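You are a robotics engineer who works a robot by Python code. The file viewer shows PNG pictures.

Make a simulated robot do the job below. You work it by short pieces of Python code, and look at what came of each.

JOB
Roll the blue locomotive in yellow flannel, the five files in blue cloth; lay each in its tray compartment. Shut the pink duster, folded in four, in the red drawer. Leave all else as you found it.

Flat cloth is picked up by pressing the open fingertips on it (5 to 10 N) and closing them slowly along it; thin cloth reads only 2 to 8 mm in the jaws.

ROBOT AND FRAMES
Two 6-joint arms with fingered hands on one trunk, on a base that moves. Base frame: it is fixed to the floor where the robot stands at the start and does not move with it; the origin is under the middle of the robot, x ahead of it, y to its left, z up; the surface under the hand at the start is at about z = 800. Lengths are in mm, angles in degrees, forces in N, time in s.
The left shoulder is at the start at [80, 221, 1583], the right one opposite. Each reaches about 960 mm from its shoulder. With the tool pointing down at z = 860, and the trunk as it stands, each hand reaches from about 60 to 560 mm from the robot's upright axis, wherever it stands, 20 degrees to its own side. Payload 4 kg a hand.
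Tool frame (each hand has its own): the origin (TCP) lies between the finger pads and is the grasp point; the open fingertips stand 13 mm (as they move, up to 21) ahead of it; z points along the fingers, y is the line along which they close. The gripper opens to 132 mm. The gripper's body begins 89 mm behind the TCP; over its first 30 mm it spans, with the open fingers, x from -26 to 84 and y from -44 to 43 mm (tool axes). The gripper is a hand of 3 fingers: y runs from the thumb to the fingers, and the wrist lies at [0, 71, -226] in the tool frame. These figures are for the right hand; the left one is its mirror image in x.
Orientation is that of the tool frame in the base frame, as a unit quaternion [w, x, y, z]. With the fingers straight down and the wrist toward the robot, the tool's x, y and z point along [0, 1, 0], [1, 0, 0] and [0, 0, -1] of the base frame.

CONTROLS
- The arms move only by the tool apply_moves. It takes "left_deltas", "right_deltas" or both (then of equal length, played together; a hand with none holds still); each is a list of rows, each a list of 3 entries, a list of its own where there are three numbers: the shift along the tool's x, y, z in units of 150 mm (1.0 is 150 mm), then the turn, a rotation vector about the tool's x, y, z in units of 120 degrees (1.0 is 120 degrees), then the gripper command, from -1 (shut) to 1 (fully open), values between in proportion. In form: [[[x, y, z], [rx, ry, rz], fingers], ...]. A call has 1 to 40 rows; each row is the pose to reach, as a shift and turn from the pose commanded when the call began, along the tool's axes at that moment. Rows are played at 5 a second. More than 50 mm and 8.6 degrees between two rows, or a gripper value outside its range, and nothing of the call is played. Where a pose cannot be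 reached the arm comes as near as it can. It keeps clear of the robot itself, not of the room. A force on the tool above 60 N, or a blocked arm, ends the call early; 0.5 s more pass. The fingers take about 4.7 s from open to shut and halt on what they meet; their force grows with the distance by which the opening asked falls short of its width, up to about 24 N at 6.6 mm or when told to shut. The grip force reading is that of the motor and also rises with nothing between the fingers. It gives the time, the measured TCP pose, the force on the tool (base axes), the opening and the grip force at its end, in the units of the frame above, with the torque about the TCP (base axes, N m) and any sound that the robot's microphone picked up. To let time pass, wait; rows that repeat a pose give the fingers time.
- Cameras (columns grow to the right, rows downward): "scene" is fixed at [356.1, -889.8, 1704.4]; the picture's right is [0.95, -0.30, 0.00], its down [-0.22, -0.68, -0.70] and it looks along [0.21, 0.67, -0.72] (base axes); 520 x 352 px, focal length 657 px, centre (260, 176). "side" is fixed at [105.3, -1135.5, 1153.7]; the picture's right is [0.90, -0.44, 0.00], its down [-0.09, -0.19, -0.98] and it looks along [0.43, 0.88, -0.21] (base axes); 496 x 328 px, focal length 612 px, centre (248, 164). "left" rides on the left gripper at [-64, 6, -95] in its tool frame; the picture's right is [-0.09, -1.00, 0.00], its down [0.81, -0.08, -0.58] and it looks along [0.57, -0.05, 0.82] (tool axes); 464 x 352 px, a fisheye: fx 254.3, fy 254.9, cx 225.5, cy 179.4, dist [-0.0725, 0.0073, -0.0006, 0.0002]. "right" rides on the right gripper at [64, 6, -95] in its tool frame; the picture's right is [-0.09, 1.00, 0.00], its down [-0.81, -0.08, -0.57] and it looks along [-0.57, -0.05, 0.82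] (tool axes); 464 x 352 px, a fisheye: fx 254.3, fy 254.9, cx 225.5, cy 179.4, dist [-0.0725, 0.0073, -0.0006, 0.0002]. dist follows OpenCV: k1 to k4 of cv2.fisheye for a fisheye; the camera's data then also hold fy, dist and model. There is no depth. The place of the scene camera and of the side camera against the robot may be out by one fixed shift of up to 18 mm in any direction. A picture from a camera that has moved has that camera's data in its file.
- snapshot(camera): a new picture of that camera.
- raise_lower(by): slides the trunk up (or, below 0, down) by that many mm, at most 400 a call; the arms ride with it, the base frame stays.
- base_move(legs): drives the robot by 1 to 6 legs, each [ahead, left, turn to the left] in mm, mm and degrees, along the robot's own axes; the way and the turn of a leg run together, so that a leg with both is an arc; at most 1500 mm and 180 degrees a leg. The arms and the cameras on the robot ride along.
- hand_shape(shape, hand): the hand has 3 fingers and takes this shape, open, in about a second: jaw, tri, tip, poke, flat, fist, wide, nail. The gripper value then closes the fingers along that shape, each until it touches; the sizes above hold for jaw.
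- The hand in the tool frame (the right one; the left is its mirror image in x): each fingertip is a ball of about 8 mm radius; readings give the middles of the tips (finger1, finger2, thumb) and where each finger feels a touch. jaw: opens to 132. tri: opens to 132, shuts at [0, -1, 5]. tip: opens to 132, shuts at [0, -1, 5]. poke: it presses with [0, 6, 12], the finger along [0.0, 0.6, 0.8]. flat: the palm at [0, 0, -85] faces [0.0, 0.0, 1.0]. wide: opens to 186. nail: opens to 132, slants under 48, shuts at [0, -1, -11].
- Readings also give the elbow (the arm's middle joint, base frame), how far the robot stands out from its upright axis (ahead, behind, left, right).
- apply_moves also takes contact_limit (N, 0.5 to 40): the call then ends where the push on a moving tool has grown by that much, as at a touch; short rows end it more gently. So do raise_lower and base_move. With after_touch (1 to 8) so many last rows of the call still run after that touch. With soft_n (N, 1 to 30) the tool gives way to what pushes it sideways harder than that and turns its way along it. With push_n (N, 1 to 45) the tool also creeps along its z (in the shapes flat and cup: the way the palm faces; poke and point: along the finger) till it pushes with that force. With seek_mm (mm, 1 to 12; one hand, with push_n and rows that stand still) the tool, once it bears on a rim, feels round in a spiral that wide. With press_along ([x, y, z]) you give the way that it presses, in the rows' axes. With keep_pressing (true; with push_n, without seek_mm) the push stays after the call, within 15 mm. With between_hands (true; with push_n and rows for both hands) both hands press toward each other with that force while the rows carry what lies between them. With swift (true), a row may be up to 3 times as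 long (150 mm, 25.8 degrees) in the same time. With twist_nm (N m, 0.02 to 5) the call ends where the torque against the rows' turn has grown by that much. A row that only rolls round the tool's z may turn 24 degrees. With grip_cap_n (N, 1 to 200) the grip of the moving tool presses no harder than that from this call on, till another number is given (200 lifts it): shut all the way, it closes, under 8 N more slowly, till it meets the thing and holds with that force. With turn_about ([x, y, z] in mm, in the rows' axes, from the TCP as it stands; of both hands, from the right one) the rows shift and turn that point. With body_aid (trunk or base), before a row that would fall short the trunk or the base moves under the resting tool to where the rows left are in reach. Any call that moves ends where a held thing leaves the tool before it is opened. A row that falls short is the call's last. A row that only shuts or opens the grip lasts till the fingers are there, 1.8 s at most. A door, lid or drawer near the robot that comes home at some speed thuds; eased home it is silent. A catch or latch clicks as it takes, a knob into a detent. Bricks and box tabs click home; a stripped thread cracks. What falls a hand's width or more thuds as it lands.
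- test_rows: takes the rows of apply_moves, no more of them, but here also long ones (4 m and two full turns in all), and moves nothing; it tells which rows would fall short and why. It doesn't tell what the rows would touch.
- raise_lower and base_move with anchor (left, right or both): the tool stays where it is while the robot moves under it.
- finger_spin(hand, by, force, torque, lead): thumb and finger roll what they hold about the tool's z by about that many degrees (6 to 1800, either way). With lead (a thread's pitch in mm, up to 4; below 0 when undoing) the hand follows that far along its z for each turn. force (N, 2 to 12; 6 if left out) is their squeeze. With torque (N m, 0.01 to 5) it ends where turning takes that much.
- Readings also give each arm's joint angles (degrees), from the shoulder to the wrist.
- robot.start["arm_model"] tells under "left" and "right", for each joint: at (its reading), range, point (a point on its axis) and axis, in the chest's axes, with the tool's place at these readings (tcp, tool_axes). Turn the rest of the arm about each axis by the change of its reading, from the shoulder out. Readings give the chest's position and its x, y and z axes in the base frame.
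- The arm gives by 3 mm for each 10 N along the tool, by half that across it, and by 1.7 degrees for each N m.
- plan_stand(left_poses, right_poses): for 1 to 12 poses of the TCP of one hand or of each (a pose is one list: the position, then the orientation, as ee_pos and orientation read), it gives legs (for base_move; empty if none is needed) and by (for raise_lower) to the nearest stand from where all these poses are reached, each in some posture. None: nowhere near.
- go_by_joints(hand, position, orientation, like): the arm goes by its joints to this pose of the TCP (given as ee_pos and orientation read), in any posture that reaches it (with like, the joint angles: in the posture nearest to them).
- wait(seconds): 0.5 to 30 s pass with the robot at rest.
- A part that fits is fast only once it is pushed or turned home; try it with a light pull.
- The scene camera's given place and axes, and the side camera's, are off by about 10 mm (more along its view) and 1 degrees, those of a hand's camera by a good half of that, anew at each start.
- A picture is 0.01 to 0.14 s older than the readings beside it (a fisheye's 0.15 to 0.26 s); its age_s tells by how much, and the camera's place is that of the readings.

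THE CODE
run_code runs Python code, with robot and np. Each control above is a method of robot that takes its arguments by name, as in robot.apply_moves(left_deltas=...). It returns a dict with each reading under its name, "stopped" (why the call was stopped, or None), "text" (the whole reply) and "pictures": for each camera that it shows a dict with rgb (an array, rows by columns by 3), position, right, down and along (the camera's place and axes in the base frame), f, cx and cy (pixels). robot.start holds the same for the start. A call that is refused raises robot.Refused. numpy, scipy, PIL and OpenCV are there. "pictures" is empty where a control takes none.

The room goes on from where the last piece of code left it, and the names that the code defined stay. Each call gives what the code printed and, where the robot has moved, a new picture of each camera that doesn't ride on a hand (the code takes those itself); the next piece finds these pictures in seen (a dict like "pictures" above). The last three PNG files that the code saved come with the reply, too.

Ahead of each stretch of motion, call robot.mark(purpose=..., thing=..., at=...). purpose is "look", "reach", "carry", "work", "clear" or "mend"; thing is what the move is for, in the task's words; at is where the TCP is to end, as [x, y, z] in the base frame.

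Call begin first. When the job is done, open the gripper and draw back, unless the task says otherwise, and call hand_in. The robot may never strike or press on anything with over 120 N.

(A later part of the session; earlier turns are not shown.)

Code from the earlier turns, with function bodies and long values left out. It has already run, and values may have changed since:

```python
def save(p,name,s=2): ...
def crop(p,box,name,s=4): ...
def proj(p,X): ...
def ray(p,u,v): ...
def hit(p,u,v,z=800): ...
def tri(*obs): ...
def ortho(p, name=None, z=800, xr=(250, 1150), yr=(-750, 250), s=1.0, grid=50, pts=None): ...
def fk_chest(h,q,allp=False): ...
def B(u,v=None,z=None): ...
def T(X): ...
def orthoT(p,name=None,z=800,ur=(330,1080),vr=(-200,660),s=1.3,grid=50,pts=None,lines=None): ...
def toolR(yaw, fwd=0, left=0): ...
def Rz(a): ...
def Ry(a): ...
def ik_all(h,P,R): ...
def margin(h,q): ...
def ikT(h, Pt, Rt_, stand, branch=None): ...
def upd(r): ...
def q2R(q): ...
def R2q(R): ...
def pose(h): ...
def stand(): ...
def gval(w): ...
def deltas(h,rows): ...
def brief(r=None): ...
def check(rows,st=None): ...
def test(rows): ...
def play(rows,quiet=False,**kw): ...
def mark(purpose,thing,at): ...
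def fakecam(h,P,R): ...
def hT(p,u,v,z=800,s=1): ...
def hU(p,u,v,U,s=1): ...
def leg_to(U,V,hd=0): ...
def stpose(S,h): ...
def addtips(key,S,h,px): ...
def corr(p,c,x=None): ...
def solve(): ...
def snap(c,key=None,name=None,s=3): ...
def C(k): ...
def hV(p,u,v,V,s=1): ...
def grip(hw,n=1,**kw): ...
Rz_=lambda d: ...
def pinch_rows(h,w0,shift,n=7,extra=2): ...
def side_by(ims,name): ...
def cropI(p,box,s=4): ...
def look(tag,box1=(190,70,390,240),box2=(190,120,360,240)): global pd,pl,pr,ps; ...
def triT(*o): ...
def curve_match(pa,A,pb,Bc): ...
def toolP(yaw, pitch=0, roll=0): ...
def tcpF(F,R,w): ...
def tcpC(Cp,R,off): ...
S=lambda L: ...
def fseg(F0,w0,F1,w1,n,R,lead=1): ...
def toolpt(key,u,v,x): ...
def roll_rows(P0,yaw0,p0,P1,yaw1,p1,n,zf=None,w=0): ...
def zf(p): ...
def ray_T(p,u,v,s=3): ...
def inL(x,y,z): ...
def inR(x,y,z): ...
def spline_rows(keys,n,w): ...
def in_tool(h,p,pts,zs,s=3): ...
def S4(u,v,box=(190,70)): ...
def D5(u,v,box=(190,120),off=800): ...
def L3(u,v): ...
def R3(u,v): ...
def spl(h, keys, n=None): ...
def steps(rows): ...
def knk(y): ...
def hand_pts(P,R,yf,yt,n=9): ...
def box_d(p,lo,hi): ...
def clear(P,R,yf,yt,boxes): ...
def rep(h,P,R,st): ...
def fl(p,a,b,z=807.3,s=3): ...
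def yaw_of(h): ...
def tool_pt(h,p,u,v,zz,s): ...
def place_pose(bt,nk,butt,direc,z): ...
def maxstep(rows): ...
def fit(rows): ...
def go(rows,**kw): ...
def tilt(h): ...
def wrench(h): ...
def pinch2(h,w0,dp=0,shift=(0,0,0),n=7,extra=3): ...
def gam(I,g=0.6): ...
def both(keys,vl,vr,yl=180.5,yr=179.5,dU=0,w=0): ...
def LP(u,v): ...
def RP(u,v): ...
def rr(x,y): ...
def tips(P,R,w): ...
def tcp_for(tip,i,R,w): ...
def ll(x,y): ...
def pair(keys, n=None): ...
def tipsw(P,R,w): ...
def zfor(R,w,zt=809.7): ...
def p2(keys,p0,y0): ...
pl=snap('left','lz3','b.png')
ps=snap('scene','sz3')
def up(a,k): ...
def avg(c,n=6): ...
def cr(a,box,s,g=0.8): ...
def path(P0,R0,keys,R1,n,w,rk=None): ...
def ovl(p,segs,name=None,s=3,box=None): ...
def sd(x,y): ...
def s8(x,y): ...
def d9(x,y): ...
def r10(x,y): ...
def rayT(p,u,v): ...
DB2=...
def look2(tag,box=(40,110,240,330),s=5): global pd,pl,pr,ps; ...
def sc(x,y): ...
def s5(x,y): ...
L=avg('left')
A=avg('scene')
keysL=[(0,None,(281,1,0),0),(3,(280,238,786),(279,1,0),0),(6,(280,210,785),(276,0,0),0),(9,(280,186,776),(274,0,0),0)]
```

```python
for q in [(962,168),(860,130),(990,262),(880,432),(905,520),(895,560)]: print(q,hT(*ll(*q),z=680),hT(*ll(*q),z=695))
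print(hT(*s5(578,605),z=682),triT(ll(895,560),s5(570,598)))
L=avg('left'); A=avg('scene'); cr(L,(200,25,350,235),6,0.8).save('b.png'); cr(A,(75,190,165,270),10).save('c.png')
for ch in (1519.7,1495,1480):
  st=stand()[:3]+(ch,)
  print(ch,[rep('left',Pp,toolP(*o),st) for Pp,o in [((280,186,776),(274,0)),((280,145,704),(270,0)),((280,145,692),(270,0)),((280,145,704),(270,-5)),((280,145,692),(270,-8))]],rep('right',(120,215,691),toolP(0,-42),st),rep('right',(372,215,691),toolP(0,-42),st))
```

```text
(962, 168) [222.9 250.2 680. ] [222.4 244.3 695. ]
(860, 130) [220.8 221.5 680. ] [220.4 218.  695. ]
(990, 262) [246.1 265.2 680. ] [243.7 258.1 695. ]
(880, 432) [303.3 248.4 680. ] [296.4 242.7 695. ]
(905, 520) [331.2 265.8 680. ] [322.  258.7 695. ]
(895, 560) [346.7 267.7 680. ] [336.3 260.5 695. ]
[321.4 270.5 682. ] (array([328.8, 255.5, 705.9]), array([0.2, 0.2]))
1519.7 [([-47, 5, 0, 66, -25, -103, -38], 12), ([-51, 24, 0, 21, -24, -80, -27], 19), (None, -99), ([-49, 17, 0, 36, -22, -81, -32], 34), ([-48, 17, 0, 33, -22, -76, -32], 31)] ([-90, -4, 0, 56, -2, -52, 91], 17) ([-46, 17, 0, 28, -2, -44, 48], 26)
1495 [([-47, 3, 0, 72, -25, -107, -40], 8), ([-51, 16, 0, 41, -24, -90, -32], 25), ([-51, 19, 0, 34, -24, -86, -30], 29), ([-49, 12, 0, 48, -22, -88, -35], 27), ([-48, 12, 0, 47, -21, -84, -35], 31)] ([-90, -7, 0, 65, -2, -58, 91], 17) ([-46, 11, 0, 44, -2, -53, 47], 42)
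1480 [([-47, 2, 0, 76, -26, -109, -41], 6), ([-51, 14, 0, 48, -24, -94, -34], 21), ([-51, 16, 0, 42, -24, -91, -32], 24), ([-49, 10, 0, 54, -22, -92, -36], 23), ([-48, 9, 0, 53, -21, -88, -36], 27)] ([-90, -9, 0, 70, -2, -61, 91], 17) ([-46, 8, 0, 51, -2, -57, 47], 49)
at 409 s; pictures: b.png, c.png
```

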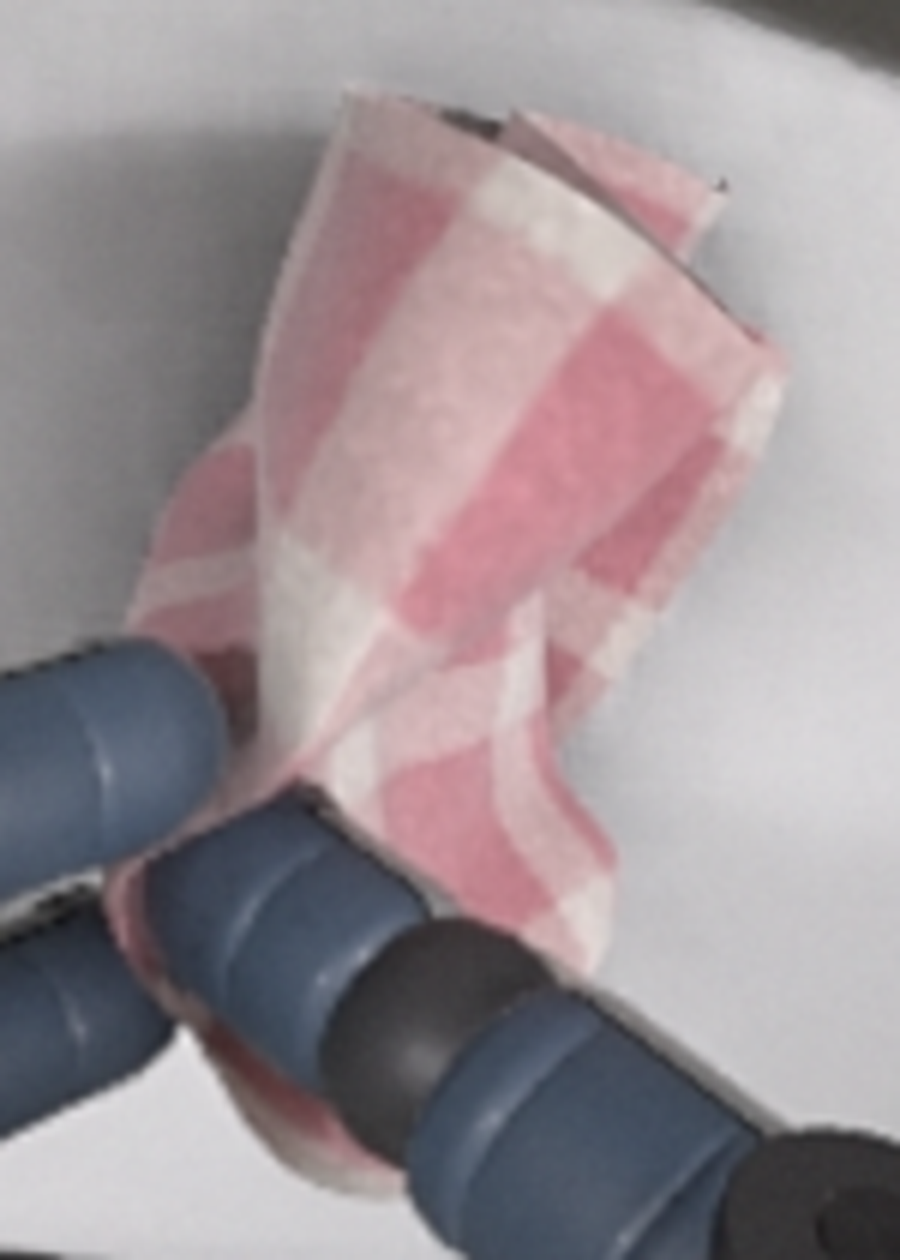

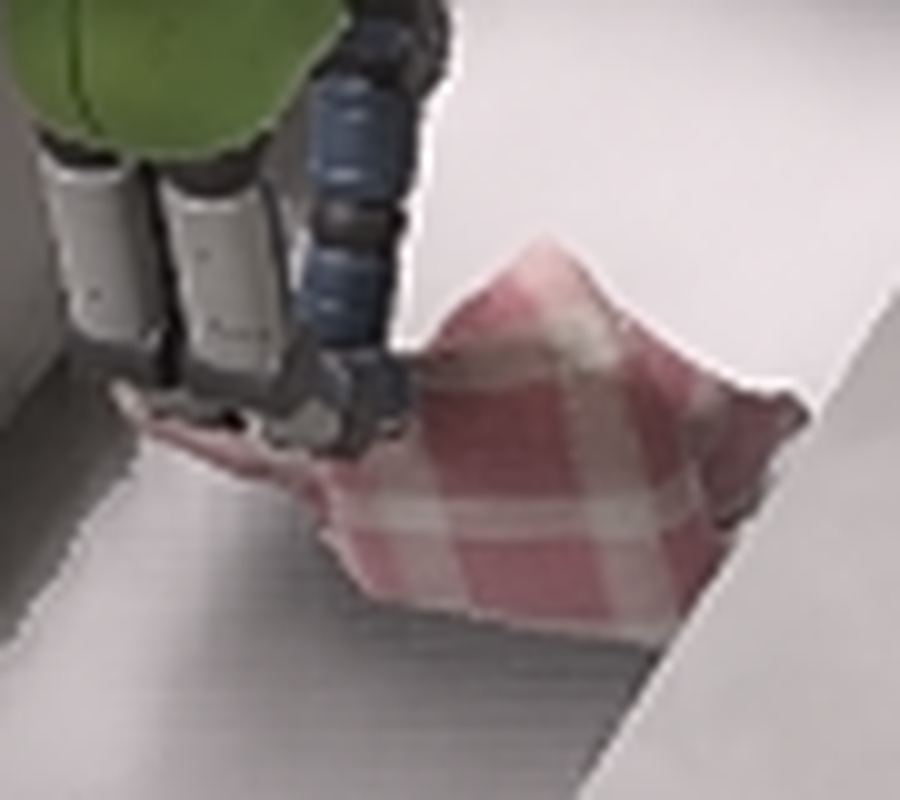

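```python
keysL=[(0,None,(274,0,0),0),(3,(280,165,762),(272,-1,0),0),(6,(280,148,740),(271,-2,0),0),(9,(280,138,718),(270,-4,0),0)]
r=go({'left':spl('left',keysL)})
look2('k4')
```

```text
left max step 9.7 1.1
left n 9 min margin 13.6 end q [-50, 16, 0, 40, -22, -86, -32]
t=410.9 stopped=None
 left P[279.9 137.6 718.5] yaw -90 z[ 0.   -0.07 -1.  ] F[-0.7  0.4  0.3] w 0.0 gf 16.3 q[-51, 15, 0, 42, -22, -86, -32]
 right P[119.2 214.5 690.9] yaw 0 z[ 0.67 -0.01 -0.74] F[ 7.4 -0.3  0.3] w 0.0 gf 24.5 q[-91, -3, 0, 56, -3, -53, 93]
 stand [-5.2500e+01  1.7120e+02 -1.0000e-01  1.5197e+03]
 extra {'right_touch': [None, None, [0.4, 4.1, -0.9]], "left joints allow a turn about the tool's z of": [120.0, -210.0]}
at 411 s; pictures: scene, side, b.png, c.png
```

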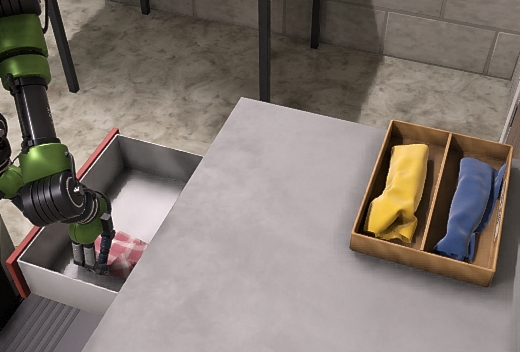

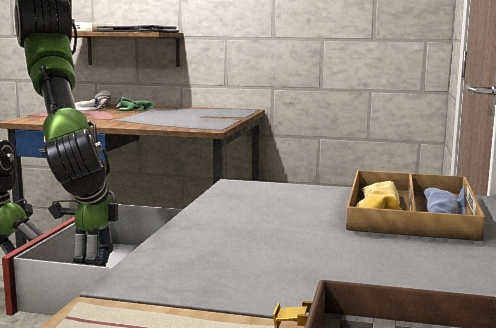

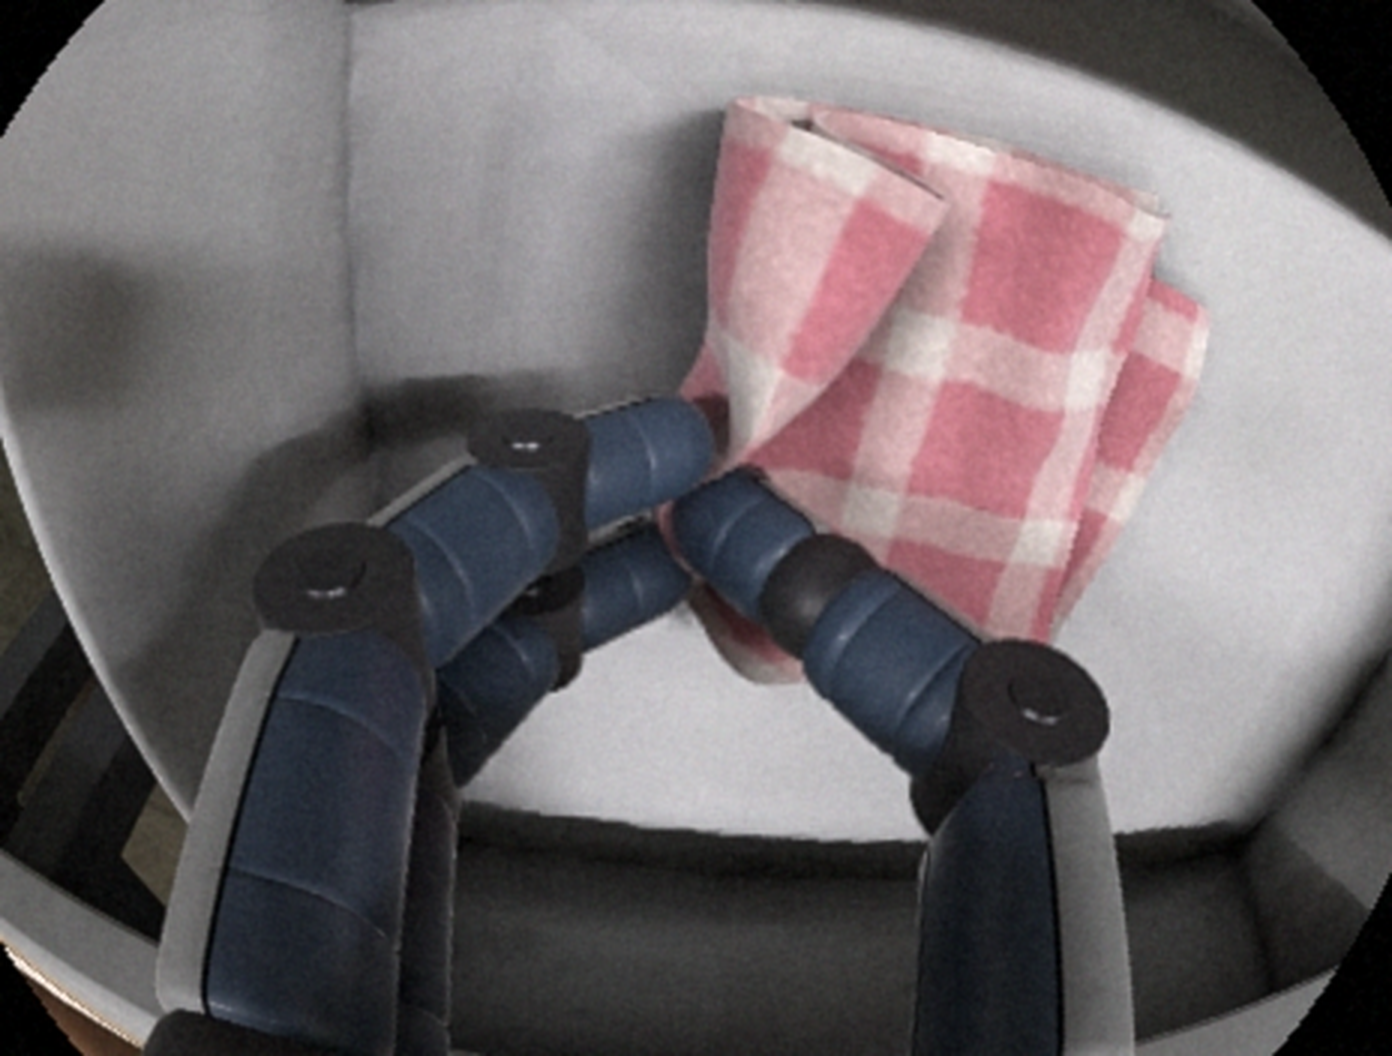

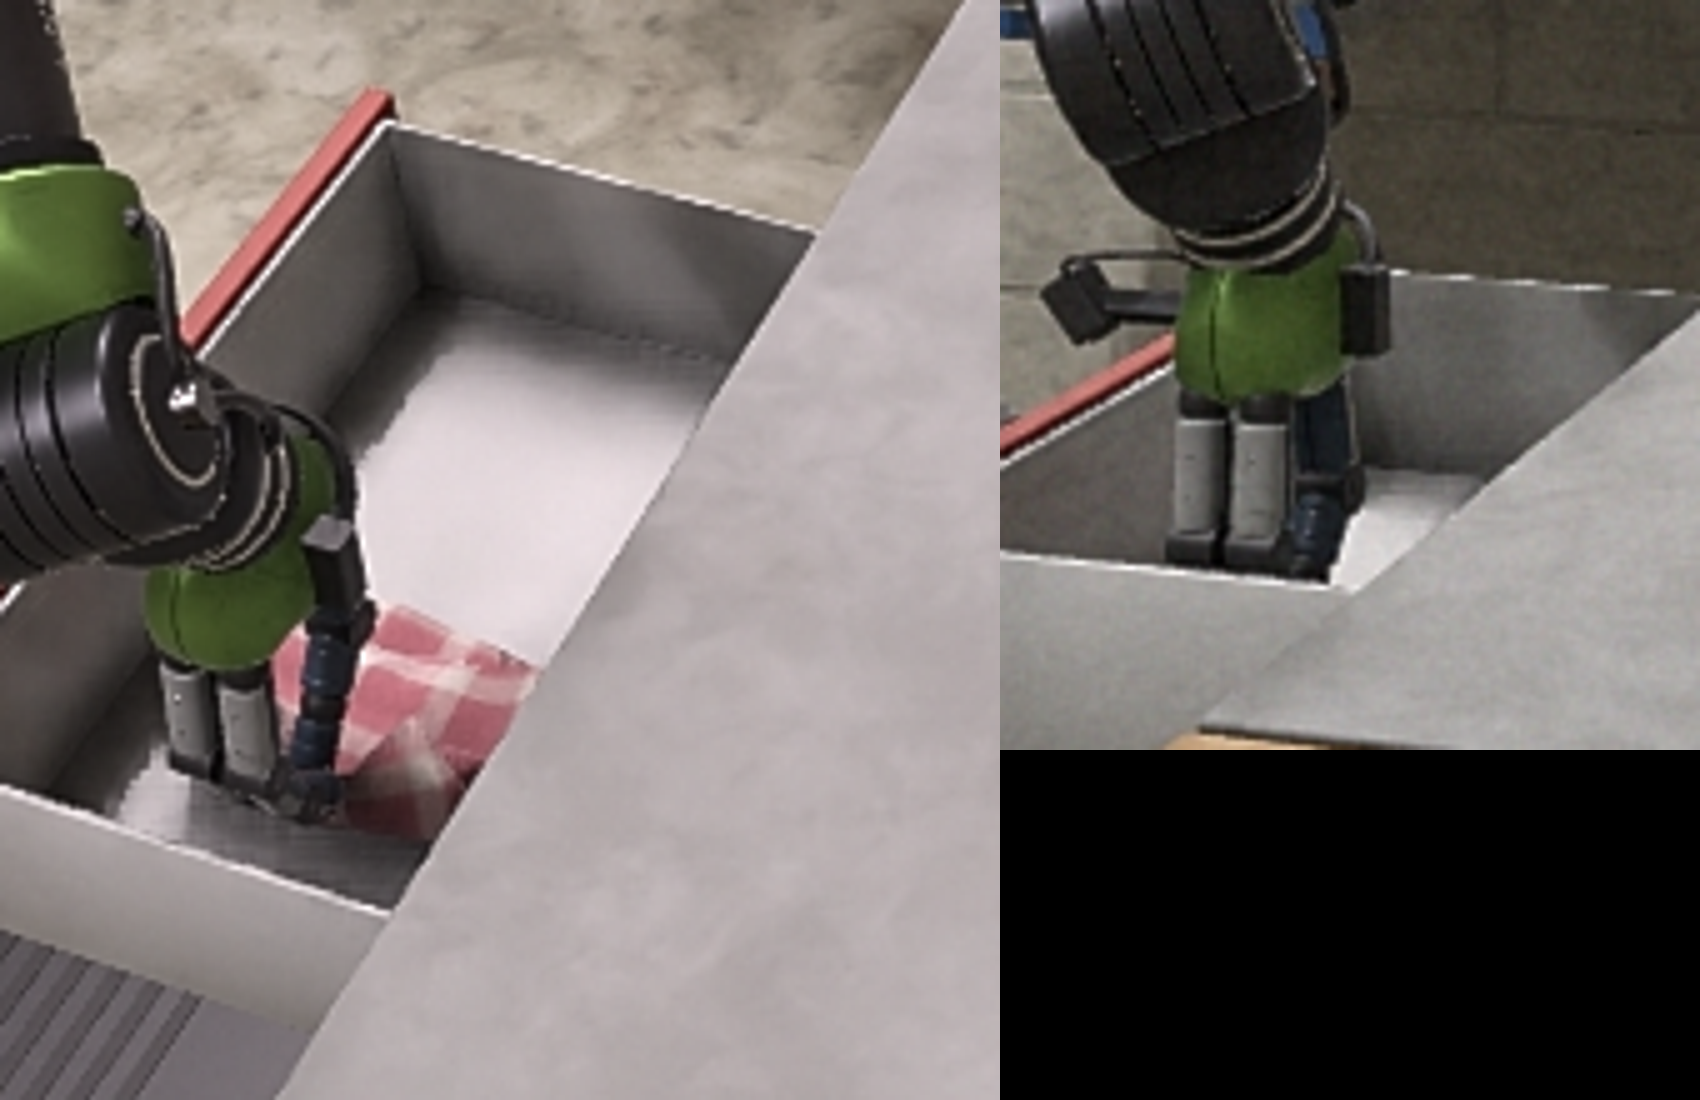

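```python
mark('clear','pink duster',(280,126,714))
keysL=[(0,None,(270,-4,0),0),(2,(280,135,717),(270,-7,0),24),(6,(280,126,714),(270,-14,0),24)]
rows=spl('left',keysL)
print([{k:float(v) for k,v in clear(P,R,20.3,-20.3,DB2).items()} for P,R,w in rows[-1:]])
r=go({'left':rows})
look2('k5')
```

```text
[{'top': 64.3, 'front': 80.9, 'wl': 219.9, 'wr': 11.3, 'floor': 20.2}]
left max step 2.8 1.9
left n 6 min margin 30.0 end q [-47, 11, 0, 48, -18, -79, -36]
t=412.6 stopped=None
 left P[280.1 126.6 713.3] yaw -90 z[-0.   -0.24 -0.97] F[-1.1  1.5  0.5] w 25.0 gf 0.1 q[-48, 10, 0, 49, -17, -80, -36]
 right P[119.2 214.6 690.8] yaw 0 z[ 0.67 -0.01 -0.74] F[ 7.4 -0.4  0.3] w 0.0 gf 23.6 q[-91, -3, 0, 56, -3, -53, 93]
 stand [-5.2600e+01  1.7160e+02 -1.0000e-01  1.5197e+03]
 extra {"left joints allow a turn about the tool's z of": [110.0, -220.0]}
at 413 s; pictures: scene, side, b.png, c.png
```

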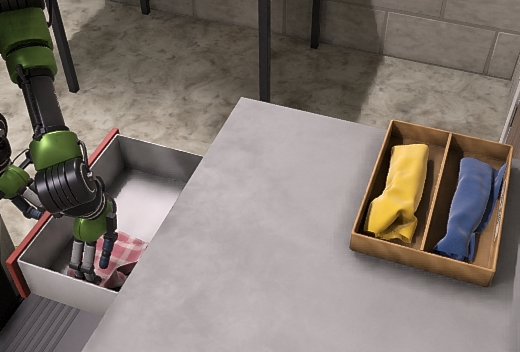

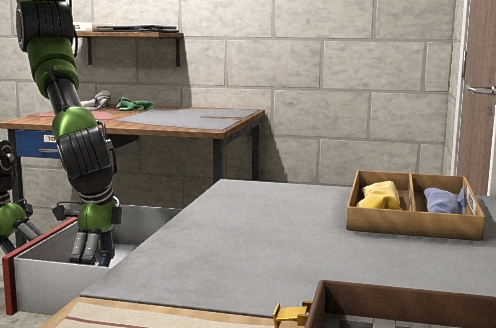

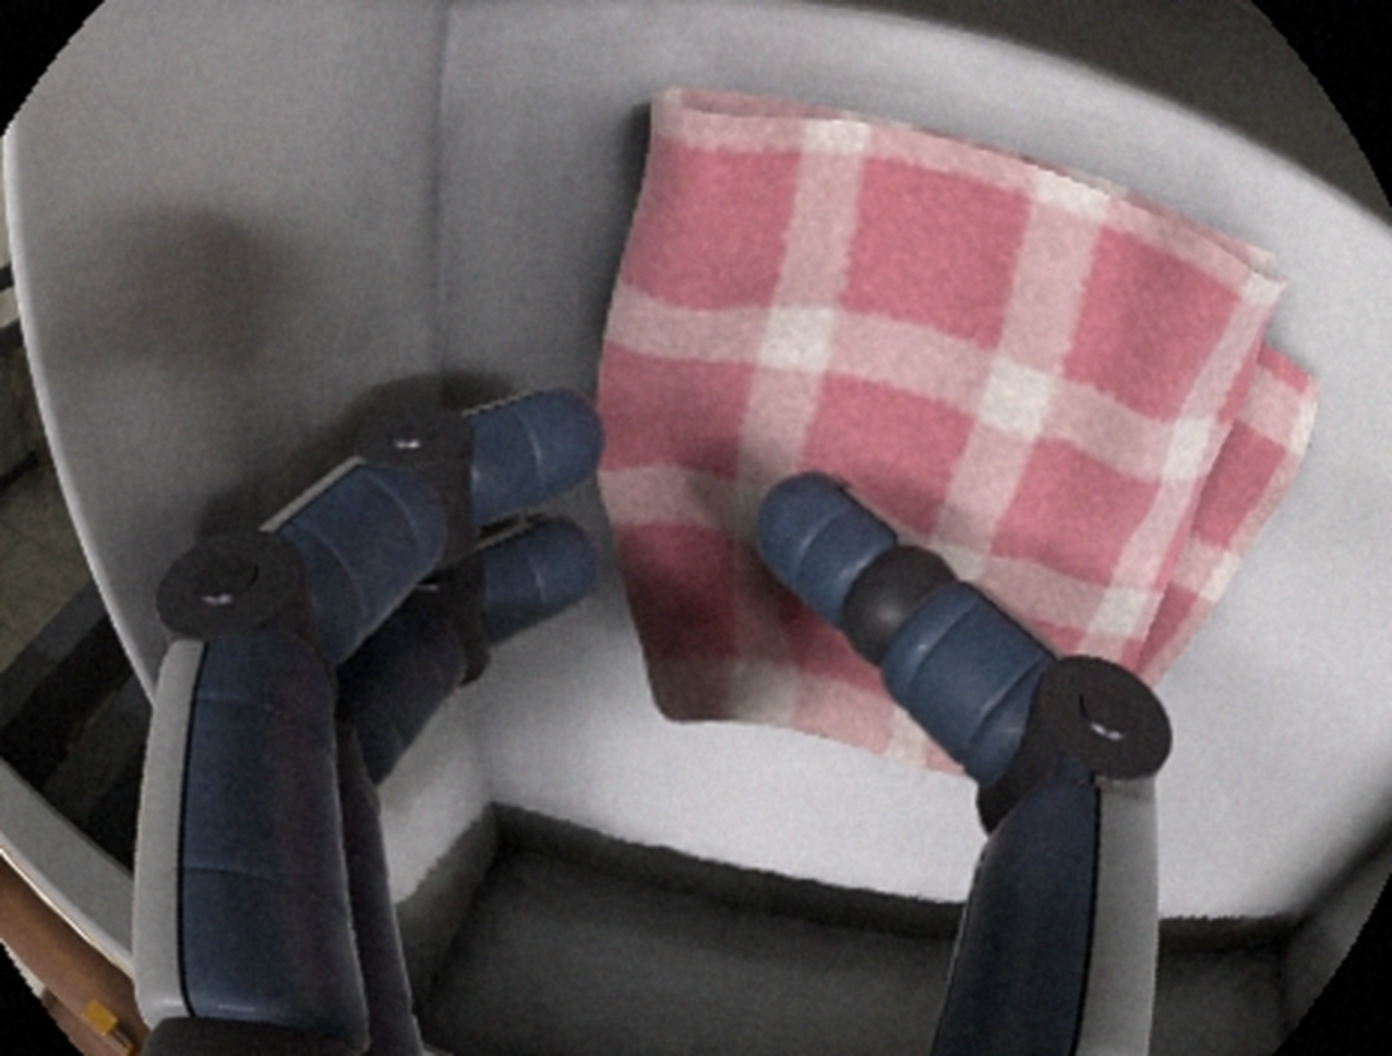

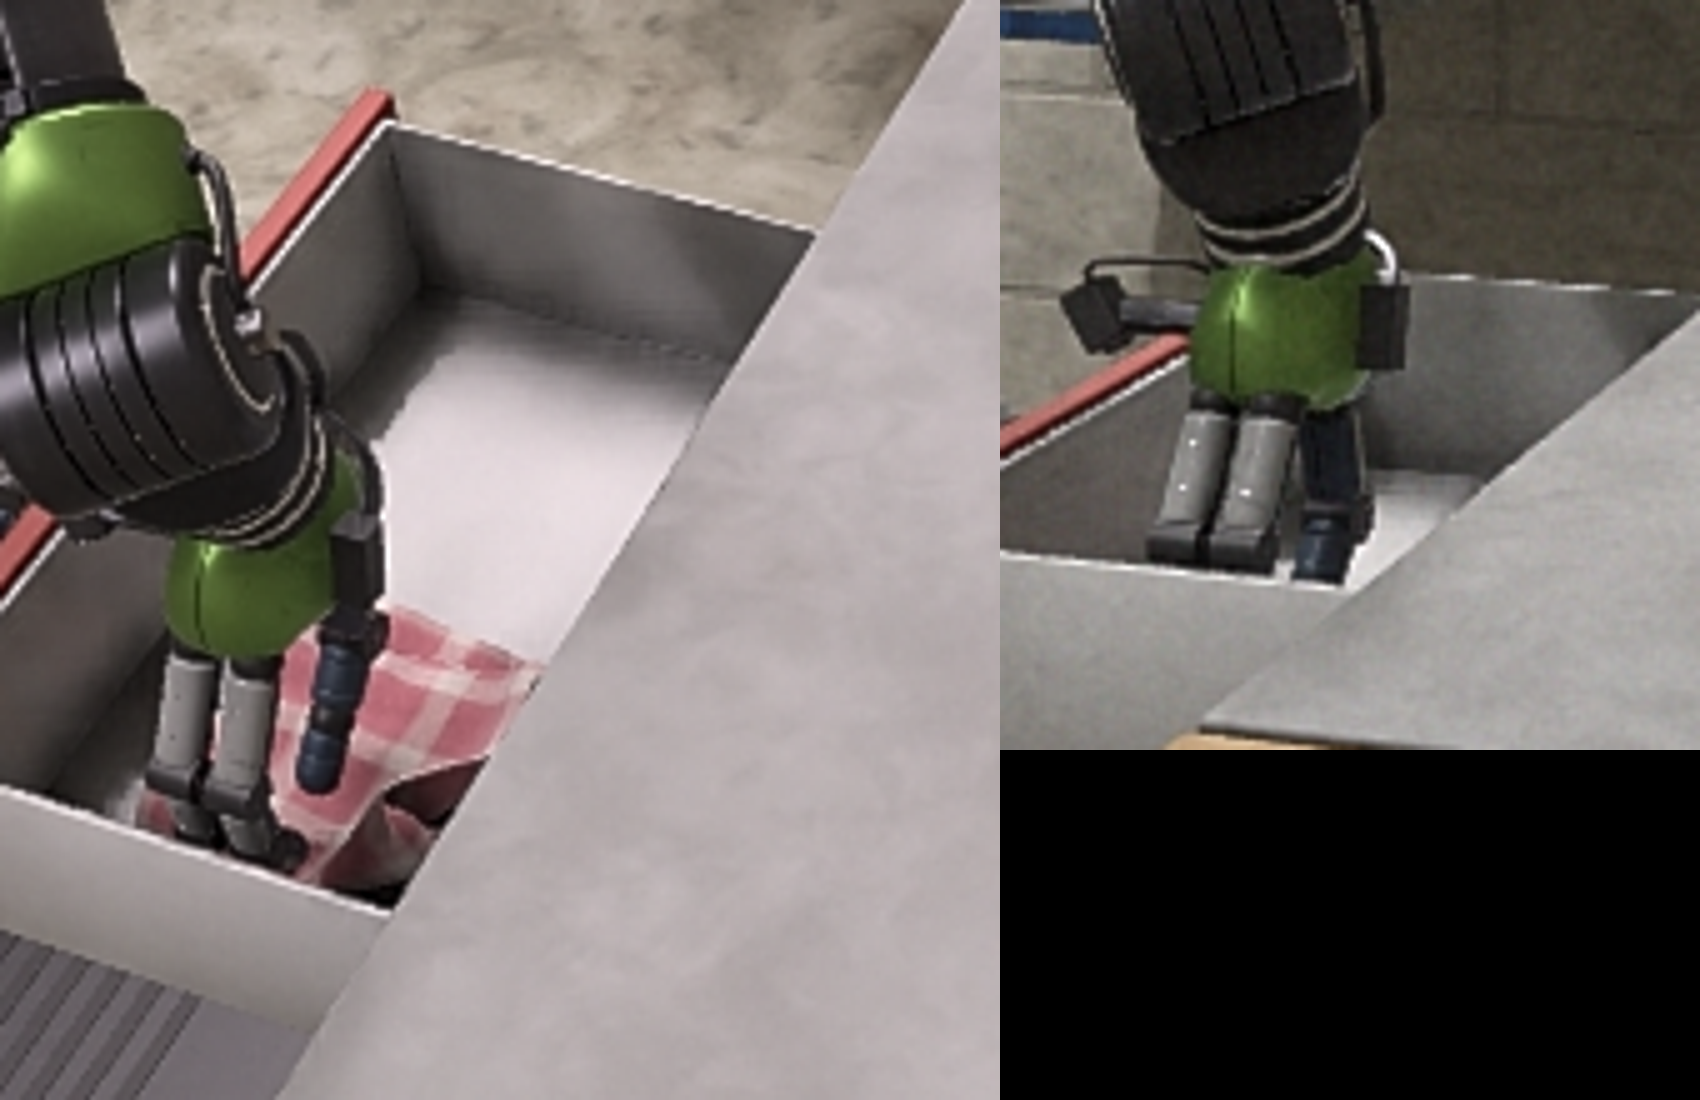

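```python
L=avg('left'); A=avg('scene')
pl2=dict(pl); pl2['rgb']=np.clip((L/255)**0.8*255,0,255)
orthoT(pl2,'b.png',z=683,ur=(190,400),vr=(70,310),s=4.5,grid=20)
cr(A,(70,220,160,305),11,0.7).save('c.png')
print(triT(ll(668,720),s5(385,797)))
print(triT(ll(620,540),s5(320,878)))
```

```text
(array([315.9, 133.6, 721.3]), array([2.4, 2.4]))
(array([298.6, 112.7, 694.5]), array([1.5, 1.5]))
at 413 s; pictures: b.png, c.png
```

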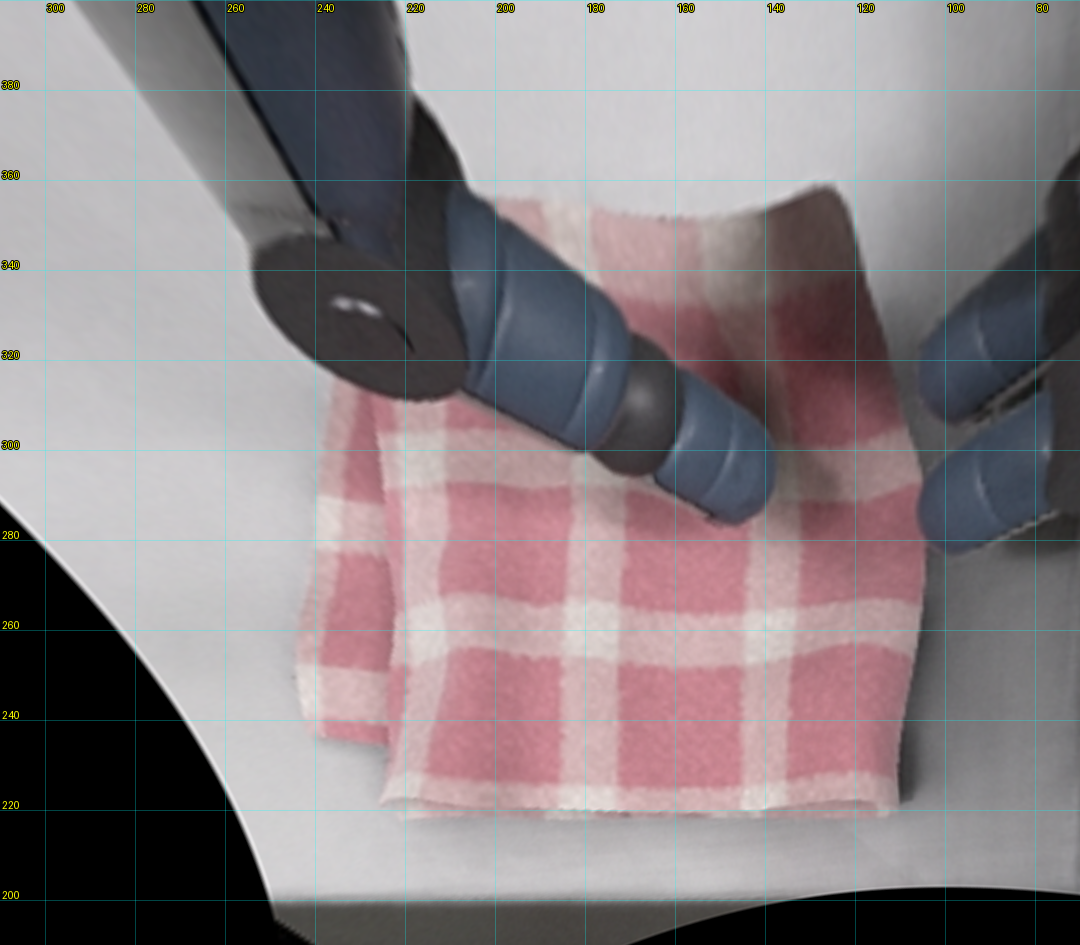

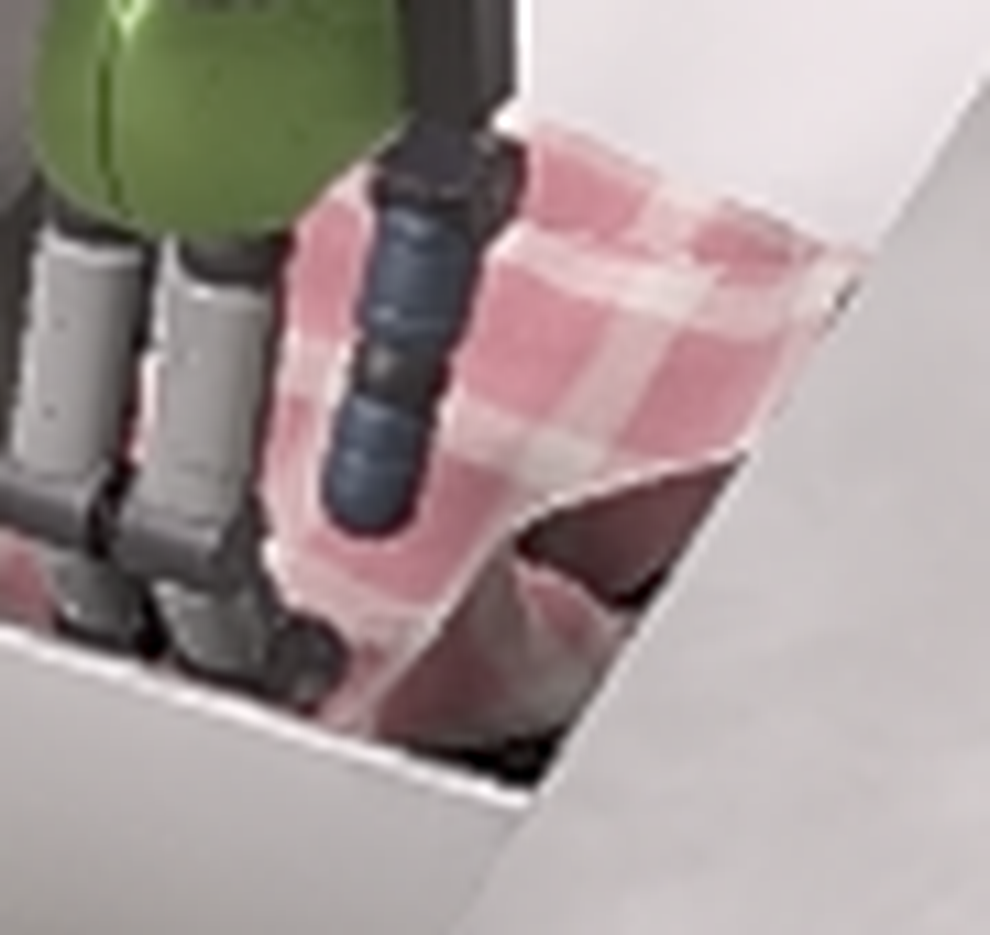

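```python
mark('work','pink duster',(328,118,694))
keysL=[(0,None,(270,-14,0),0),(4,(284,137,717),(270,-14,2),0),(7,(300,136,713),(270,-14,5),0),(10,(316,127,707),(270,-14,8),0),(13,(328,118,701),(270,-14,10),0)]
rows=spl('left',keysL)
for P,R,w in rows[2::2]: print(P.round(),rep('left',P,R,stand()),{k:float(v) for k,v in clear(P,R,8.3,-8.3,DB2).items()})
print(rep('left',(328,118,692),toolP(270,-14,10),stand()))
r=go({'left':rows},contact_limit=5)
look2('k6')
```

```text
[282. 136. 717.] ([-47, 8, 0, 52, -19, -80, -36], 35) {'top': 65.7, 'front': 81.9, 'wl': 215.8, 'wr': 27.5, 'floor': 26.0}
[288. 137. 716.] ([-47, 8, 0, 52, -20, -79, -35], 36) {'top': 63.6, 'front': 83.2, 'wl': 215.1, 'wr': 28.1, 'floor': 25.5}
[300. 136. 713.] ([-46, 10, 0, 49, -21, -77, -33], 38) {'top': 55.2, 'front': 88.2, 'wl': 215.9, 'wr': 27.1, 'floor': 22.2}
[311. 131. 709.] ([-47, 12, 0, 45, -23, -74, -30], 41) {'top': 47.7, 'front': 92.1, 'wl': 221.4, 'wr': 21.5, 'floor': 18.3}
[320. 124. 705.] ([-47, 14, 0, 41, -24, -72, -28], 39) {'top': 40.7, 'front': 95.6, 'wl': 227.6, 'wr': 14.8, 'floor': 14.2}
[328. 118. 701.] ([-47, 17, 0, 35, -25, -69, -25], 33) {'top': 34.7, 'front': 98.6, 'wl': 232.8, 'wr': 8.7, 'floor': 10.2}
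([-47, 20, 0, 28, -26, -65, -23], 26)
left max step 6.9 1.1
left n 13 min margin 33.3 end q [-47, 17, 0, 35, -25, -69, -25]
t=416.0 stopped=None
 left P[328.  117.  701.4] yaw -90 z[ 0.17 -0.24 -0.95] F[-1.4  1.1  0.7] w 0.0 gf 15.8 q[-48, 16, 0, 38, -25, -70, -25]
 right P[119.1 214.6 690.9] yaw 0 z[ 0.67 -0.01 -0.74] F[ 7.2 -0.3  0.5] w 0.0 gf 23.8 q[-91, -3, 0, 56, -3, -53, 93]
 stand [-5.2400e+01  1.7140e+02 -1.0000e-01  1.5197e+03]
 extra {"left joints allow a turn about the tool's z of": [110.0, -220.0]}
at 416 s; pictures: scene, side, b.png, c.png
```

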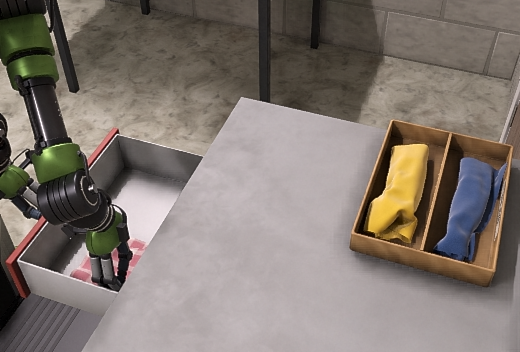

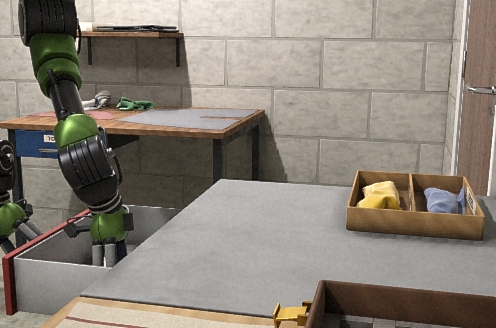

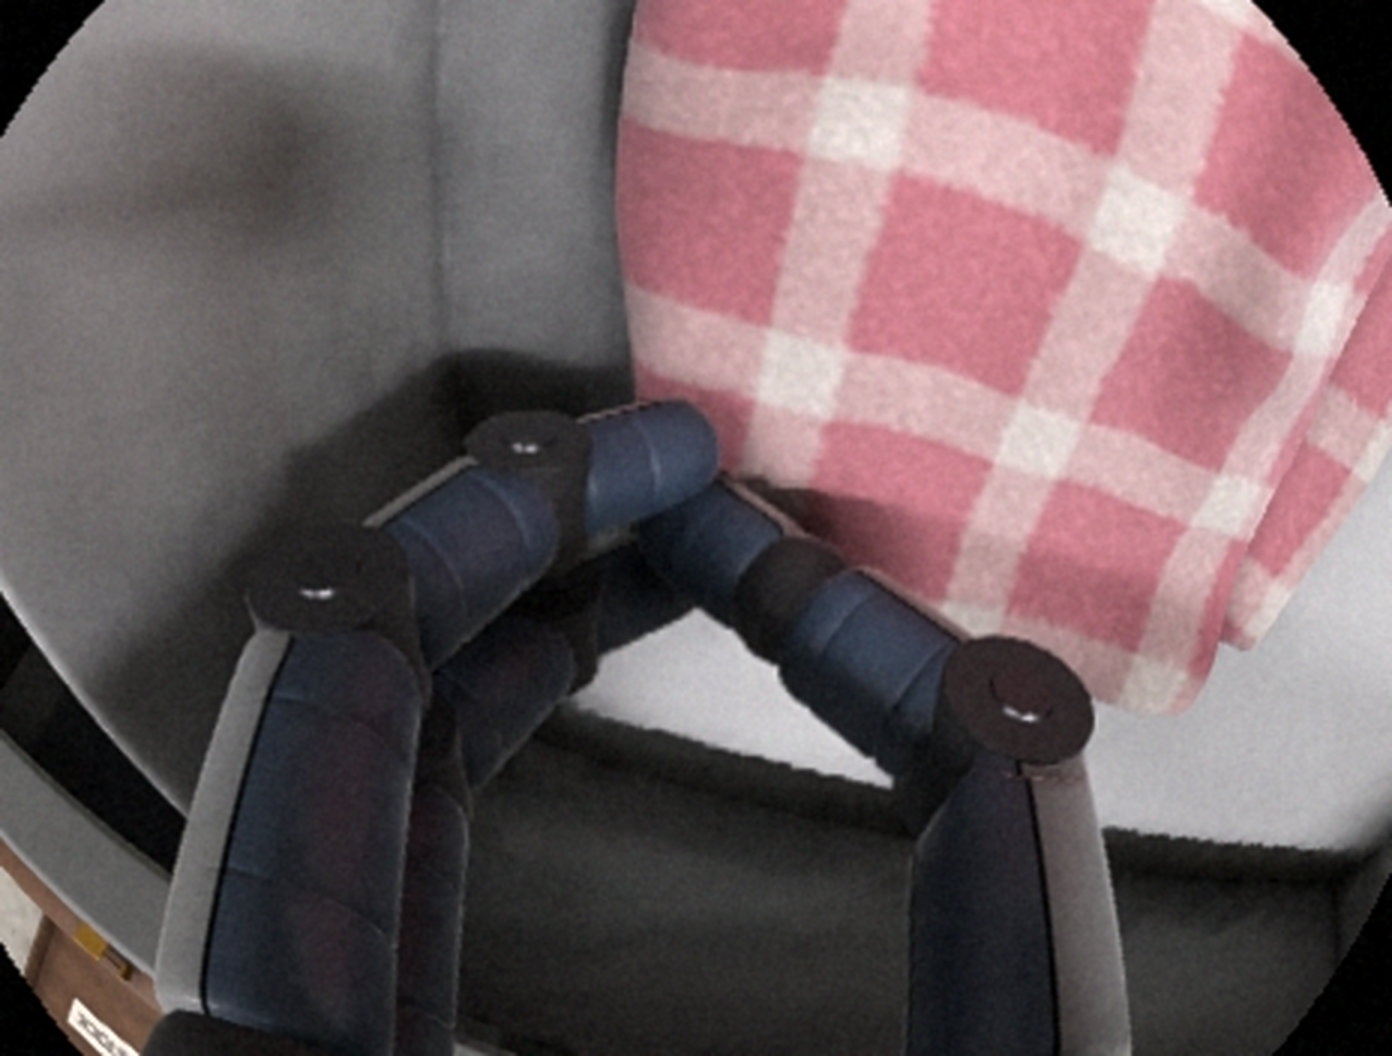

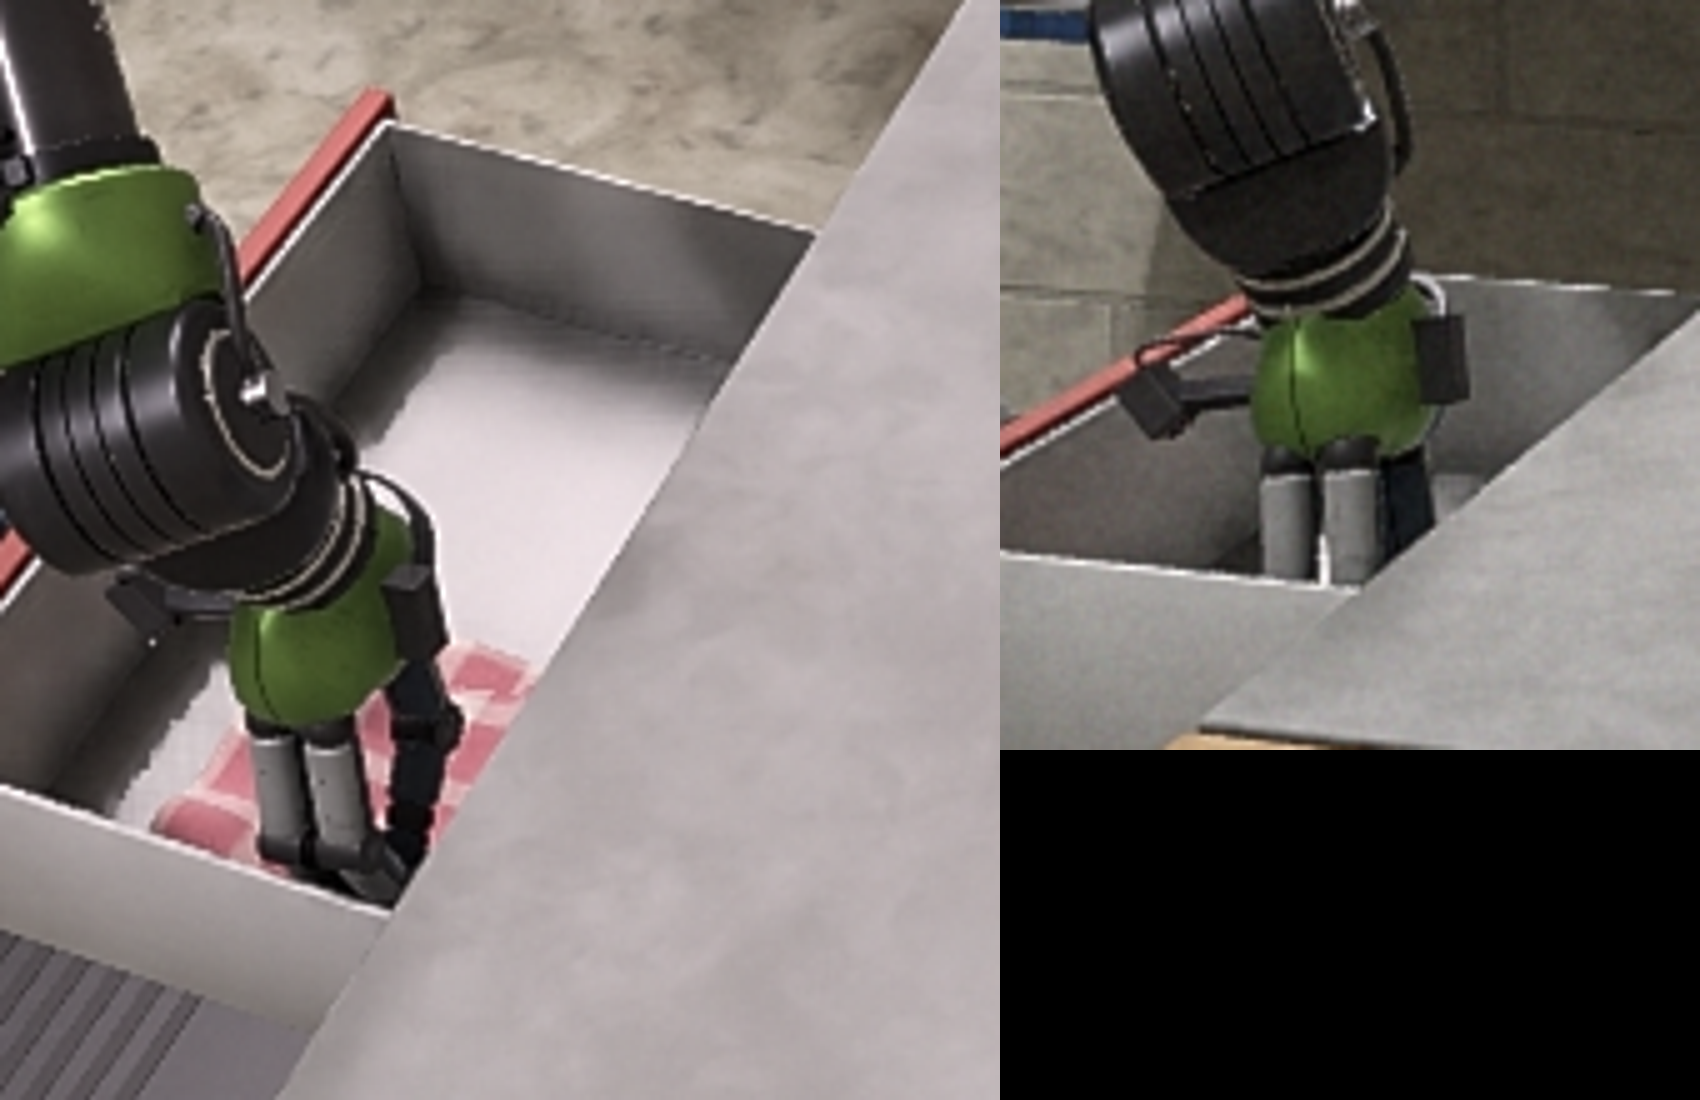

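```python
Rp=toolP(270,-14,10)
rows=[(np.array([328,118,z]),Rp,0) for z in (698,695,692.5,690,688)]
r=go({'left':rows},contact_limit=4)
mark('clear','pink duster',(290,175,790))
keysL=[(0,None,(270,-14,10),0),(2,(325,120,708),(270,-14,10),0),(5,(308,140,745),(270,-10,6),0),(9,(288,175,790),(270,-4,3),0)]
rows=[(P,R,w) for P,R,w in spl('left',keysL)]
rows=[(P,R,0 if i<2 else 40) for i,(P,R,w) in enumerate(rows)]
r=go({'left':rows})
look2('k7')
```

```text
left max step 3.6 0.2
left n 5 min margin 22.2 end q [-47, 22, 0, 24, -26, -63, -22]
t=417.7 stopped=stopped in row 5 (left hand): the force on the tool changed by as much as was asked; the commanded pose now lies on the row's line, as far along as the tool got
 left P[327.9 118.  691.3] yaw -90 z[ 0.17 -0.24 -0.95] F[-0.8  1.   2.6] w 0.0 gf 16.0 q[-48, 19, 0, 30, -26, -66, -24]
 right P[119.8 214.4 690.1] yaw 0 z[ 0.67 -0.01 -0.74] F[ 4.7 -0.2  0.4] w 0.0 gf 24.0 q[-91, -3, 0, 56, -3, -53, 93]
 stand [-5.2900e+01  1.7150e+02 -1.0000e-01  1.5197e+03]
 extra {"left joints allow a turn about the tool's z of": [110.0, -110.0], 'stopped in row 5 (left hand)': "the force on the tool changed by as much as was asked; the commanded pose now lies on the row's line, as far along as the tool got"}
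left max step 16.4 2.4
left n 9 min margin 15.0 end q [-47, 2, 0, 72, -26, -100, -40]
t=420.0 stopped=None
 left P[287.8 175.2 789.8] yaw -90 z[ 0.05 -0.07 -1.  ] F[-0.3  0.4  0.2] w 40.0 gf 0.0 q[-48, 2, 0, 73, -26, -101, -40]
 right P[120.  214.5 690.1] yaw 0 z[ 0.67 -0.01 -0.74] F[ 4.5 -0.8  0.4] w 0.0 gf 24.6 q[-91, -3, 0, 56, -3, -53, 93]
 stand [-5.3500e+01  1.7190e+02 -1.0000e-01  1.5197e+03]
 extra {"left joints allow a turn about the tool's z of": [120.0, -220.0]}
at 420 s; pictures: scene, side, b.png, c.png
```

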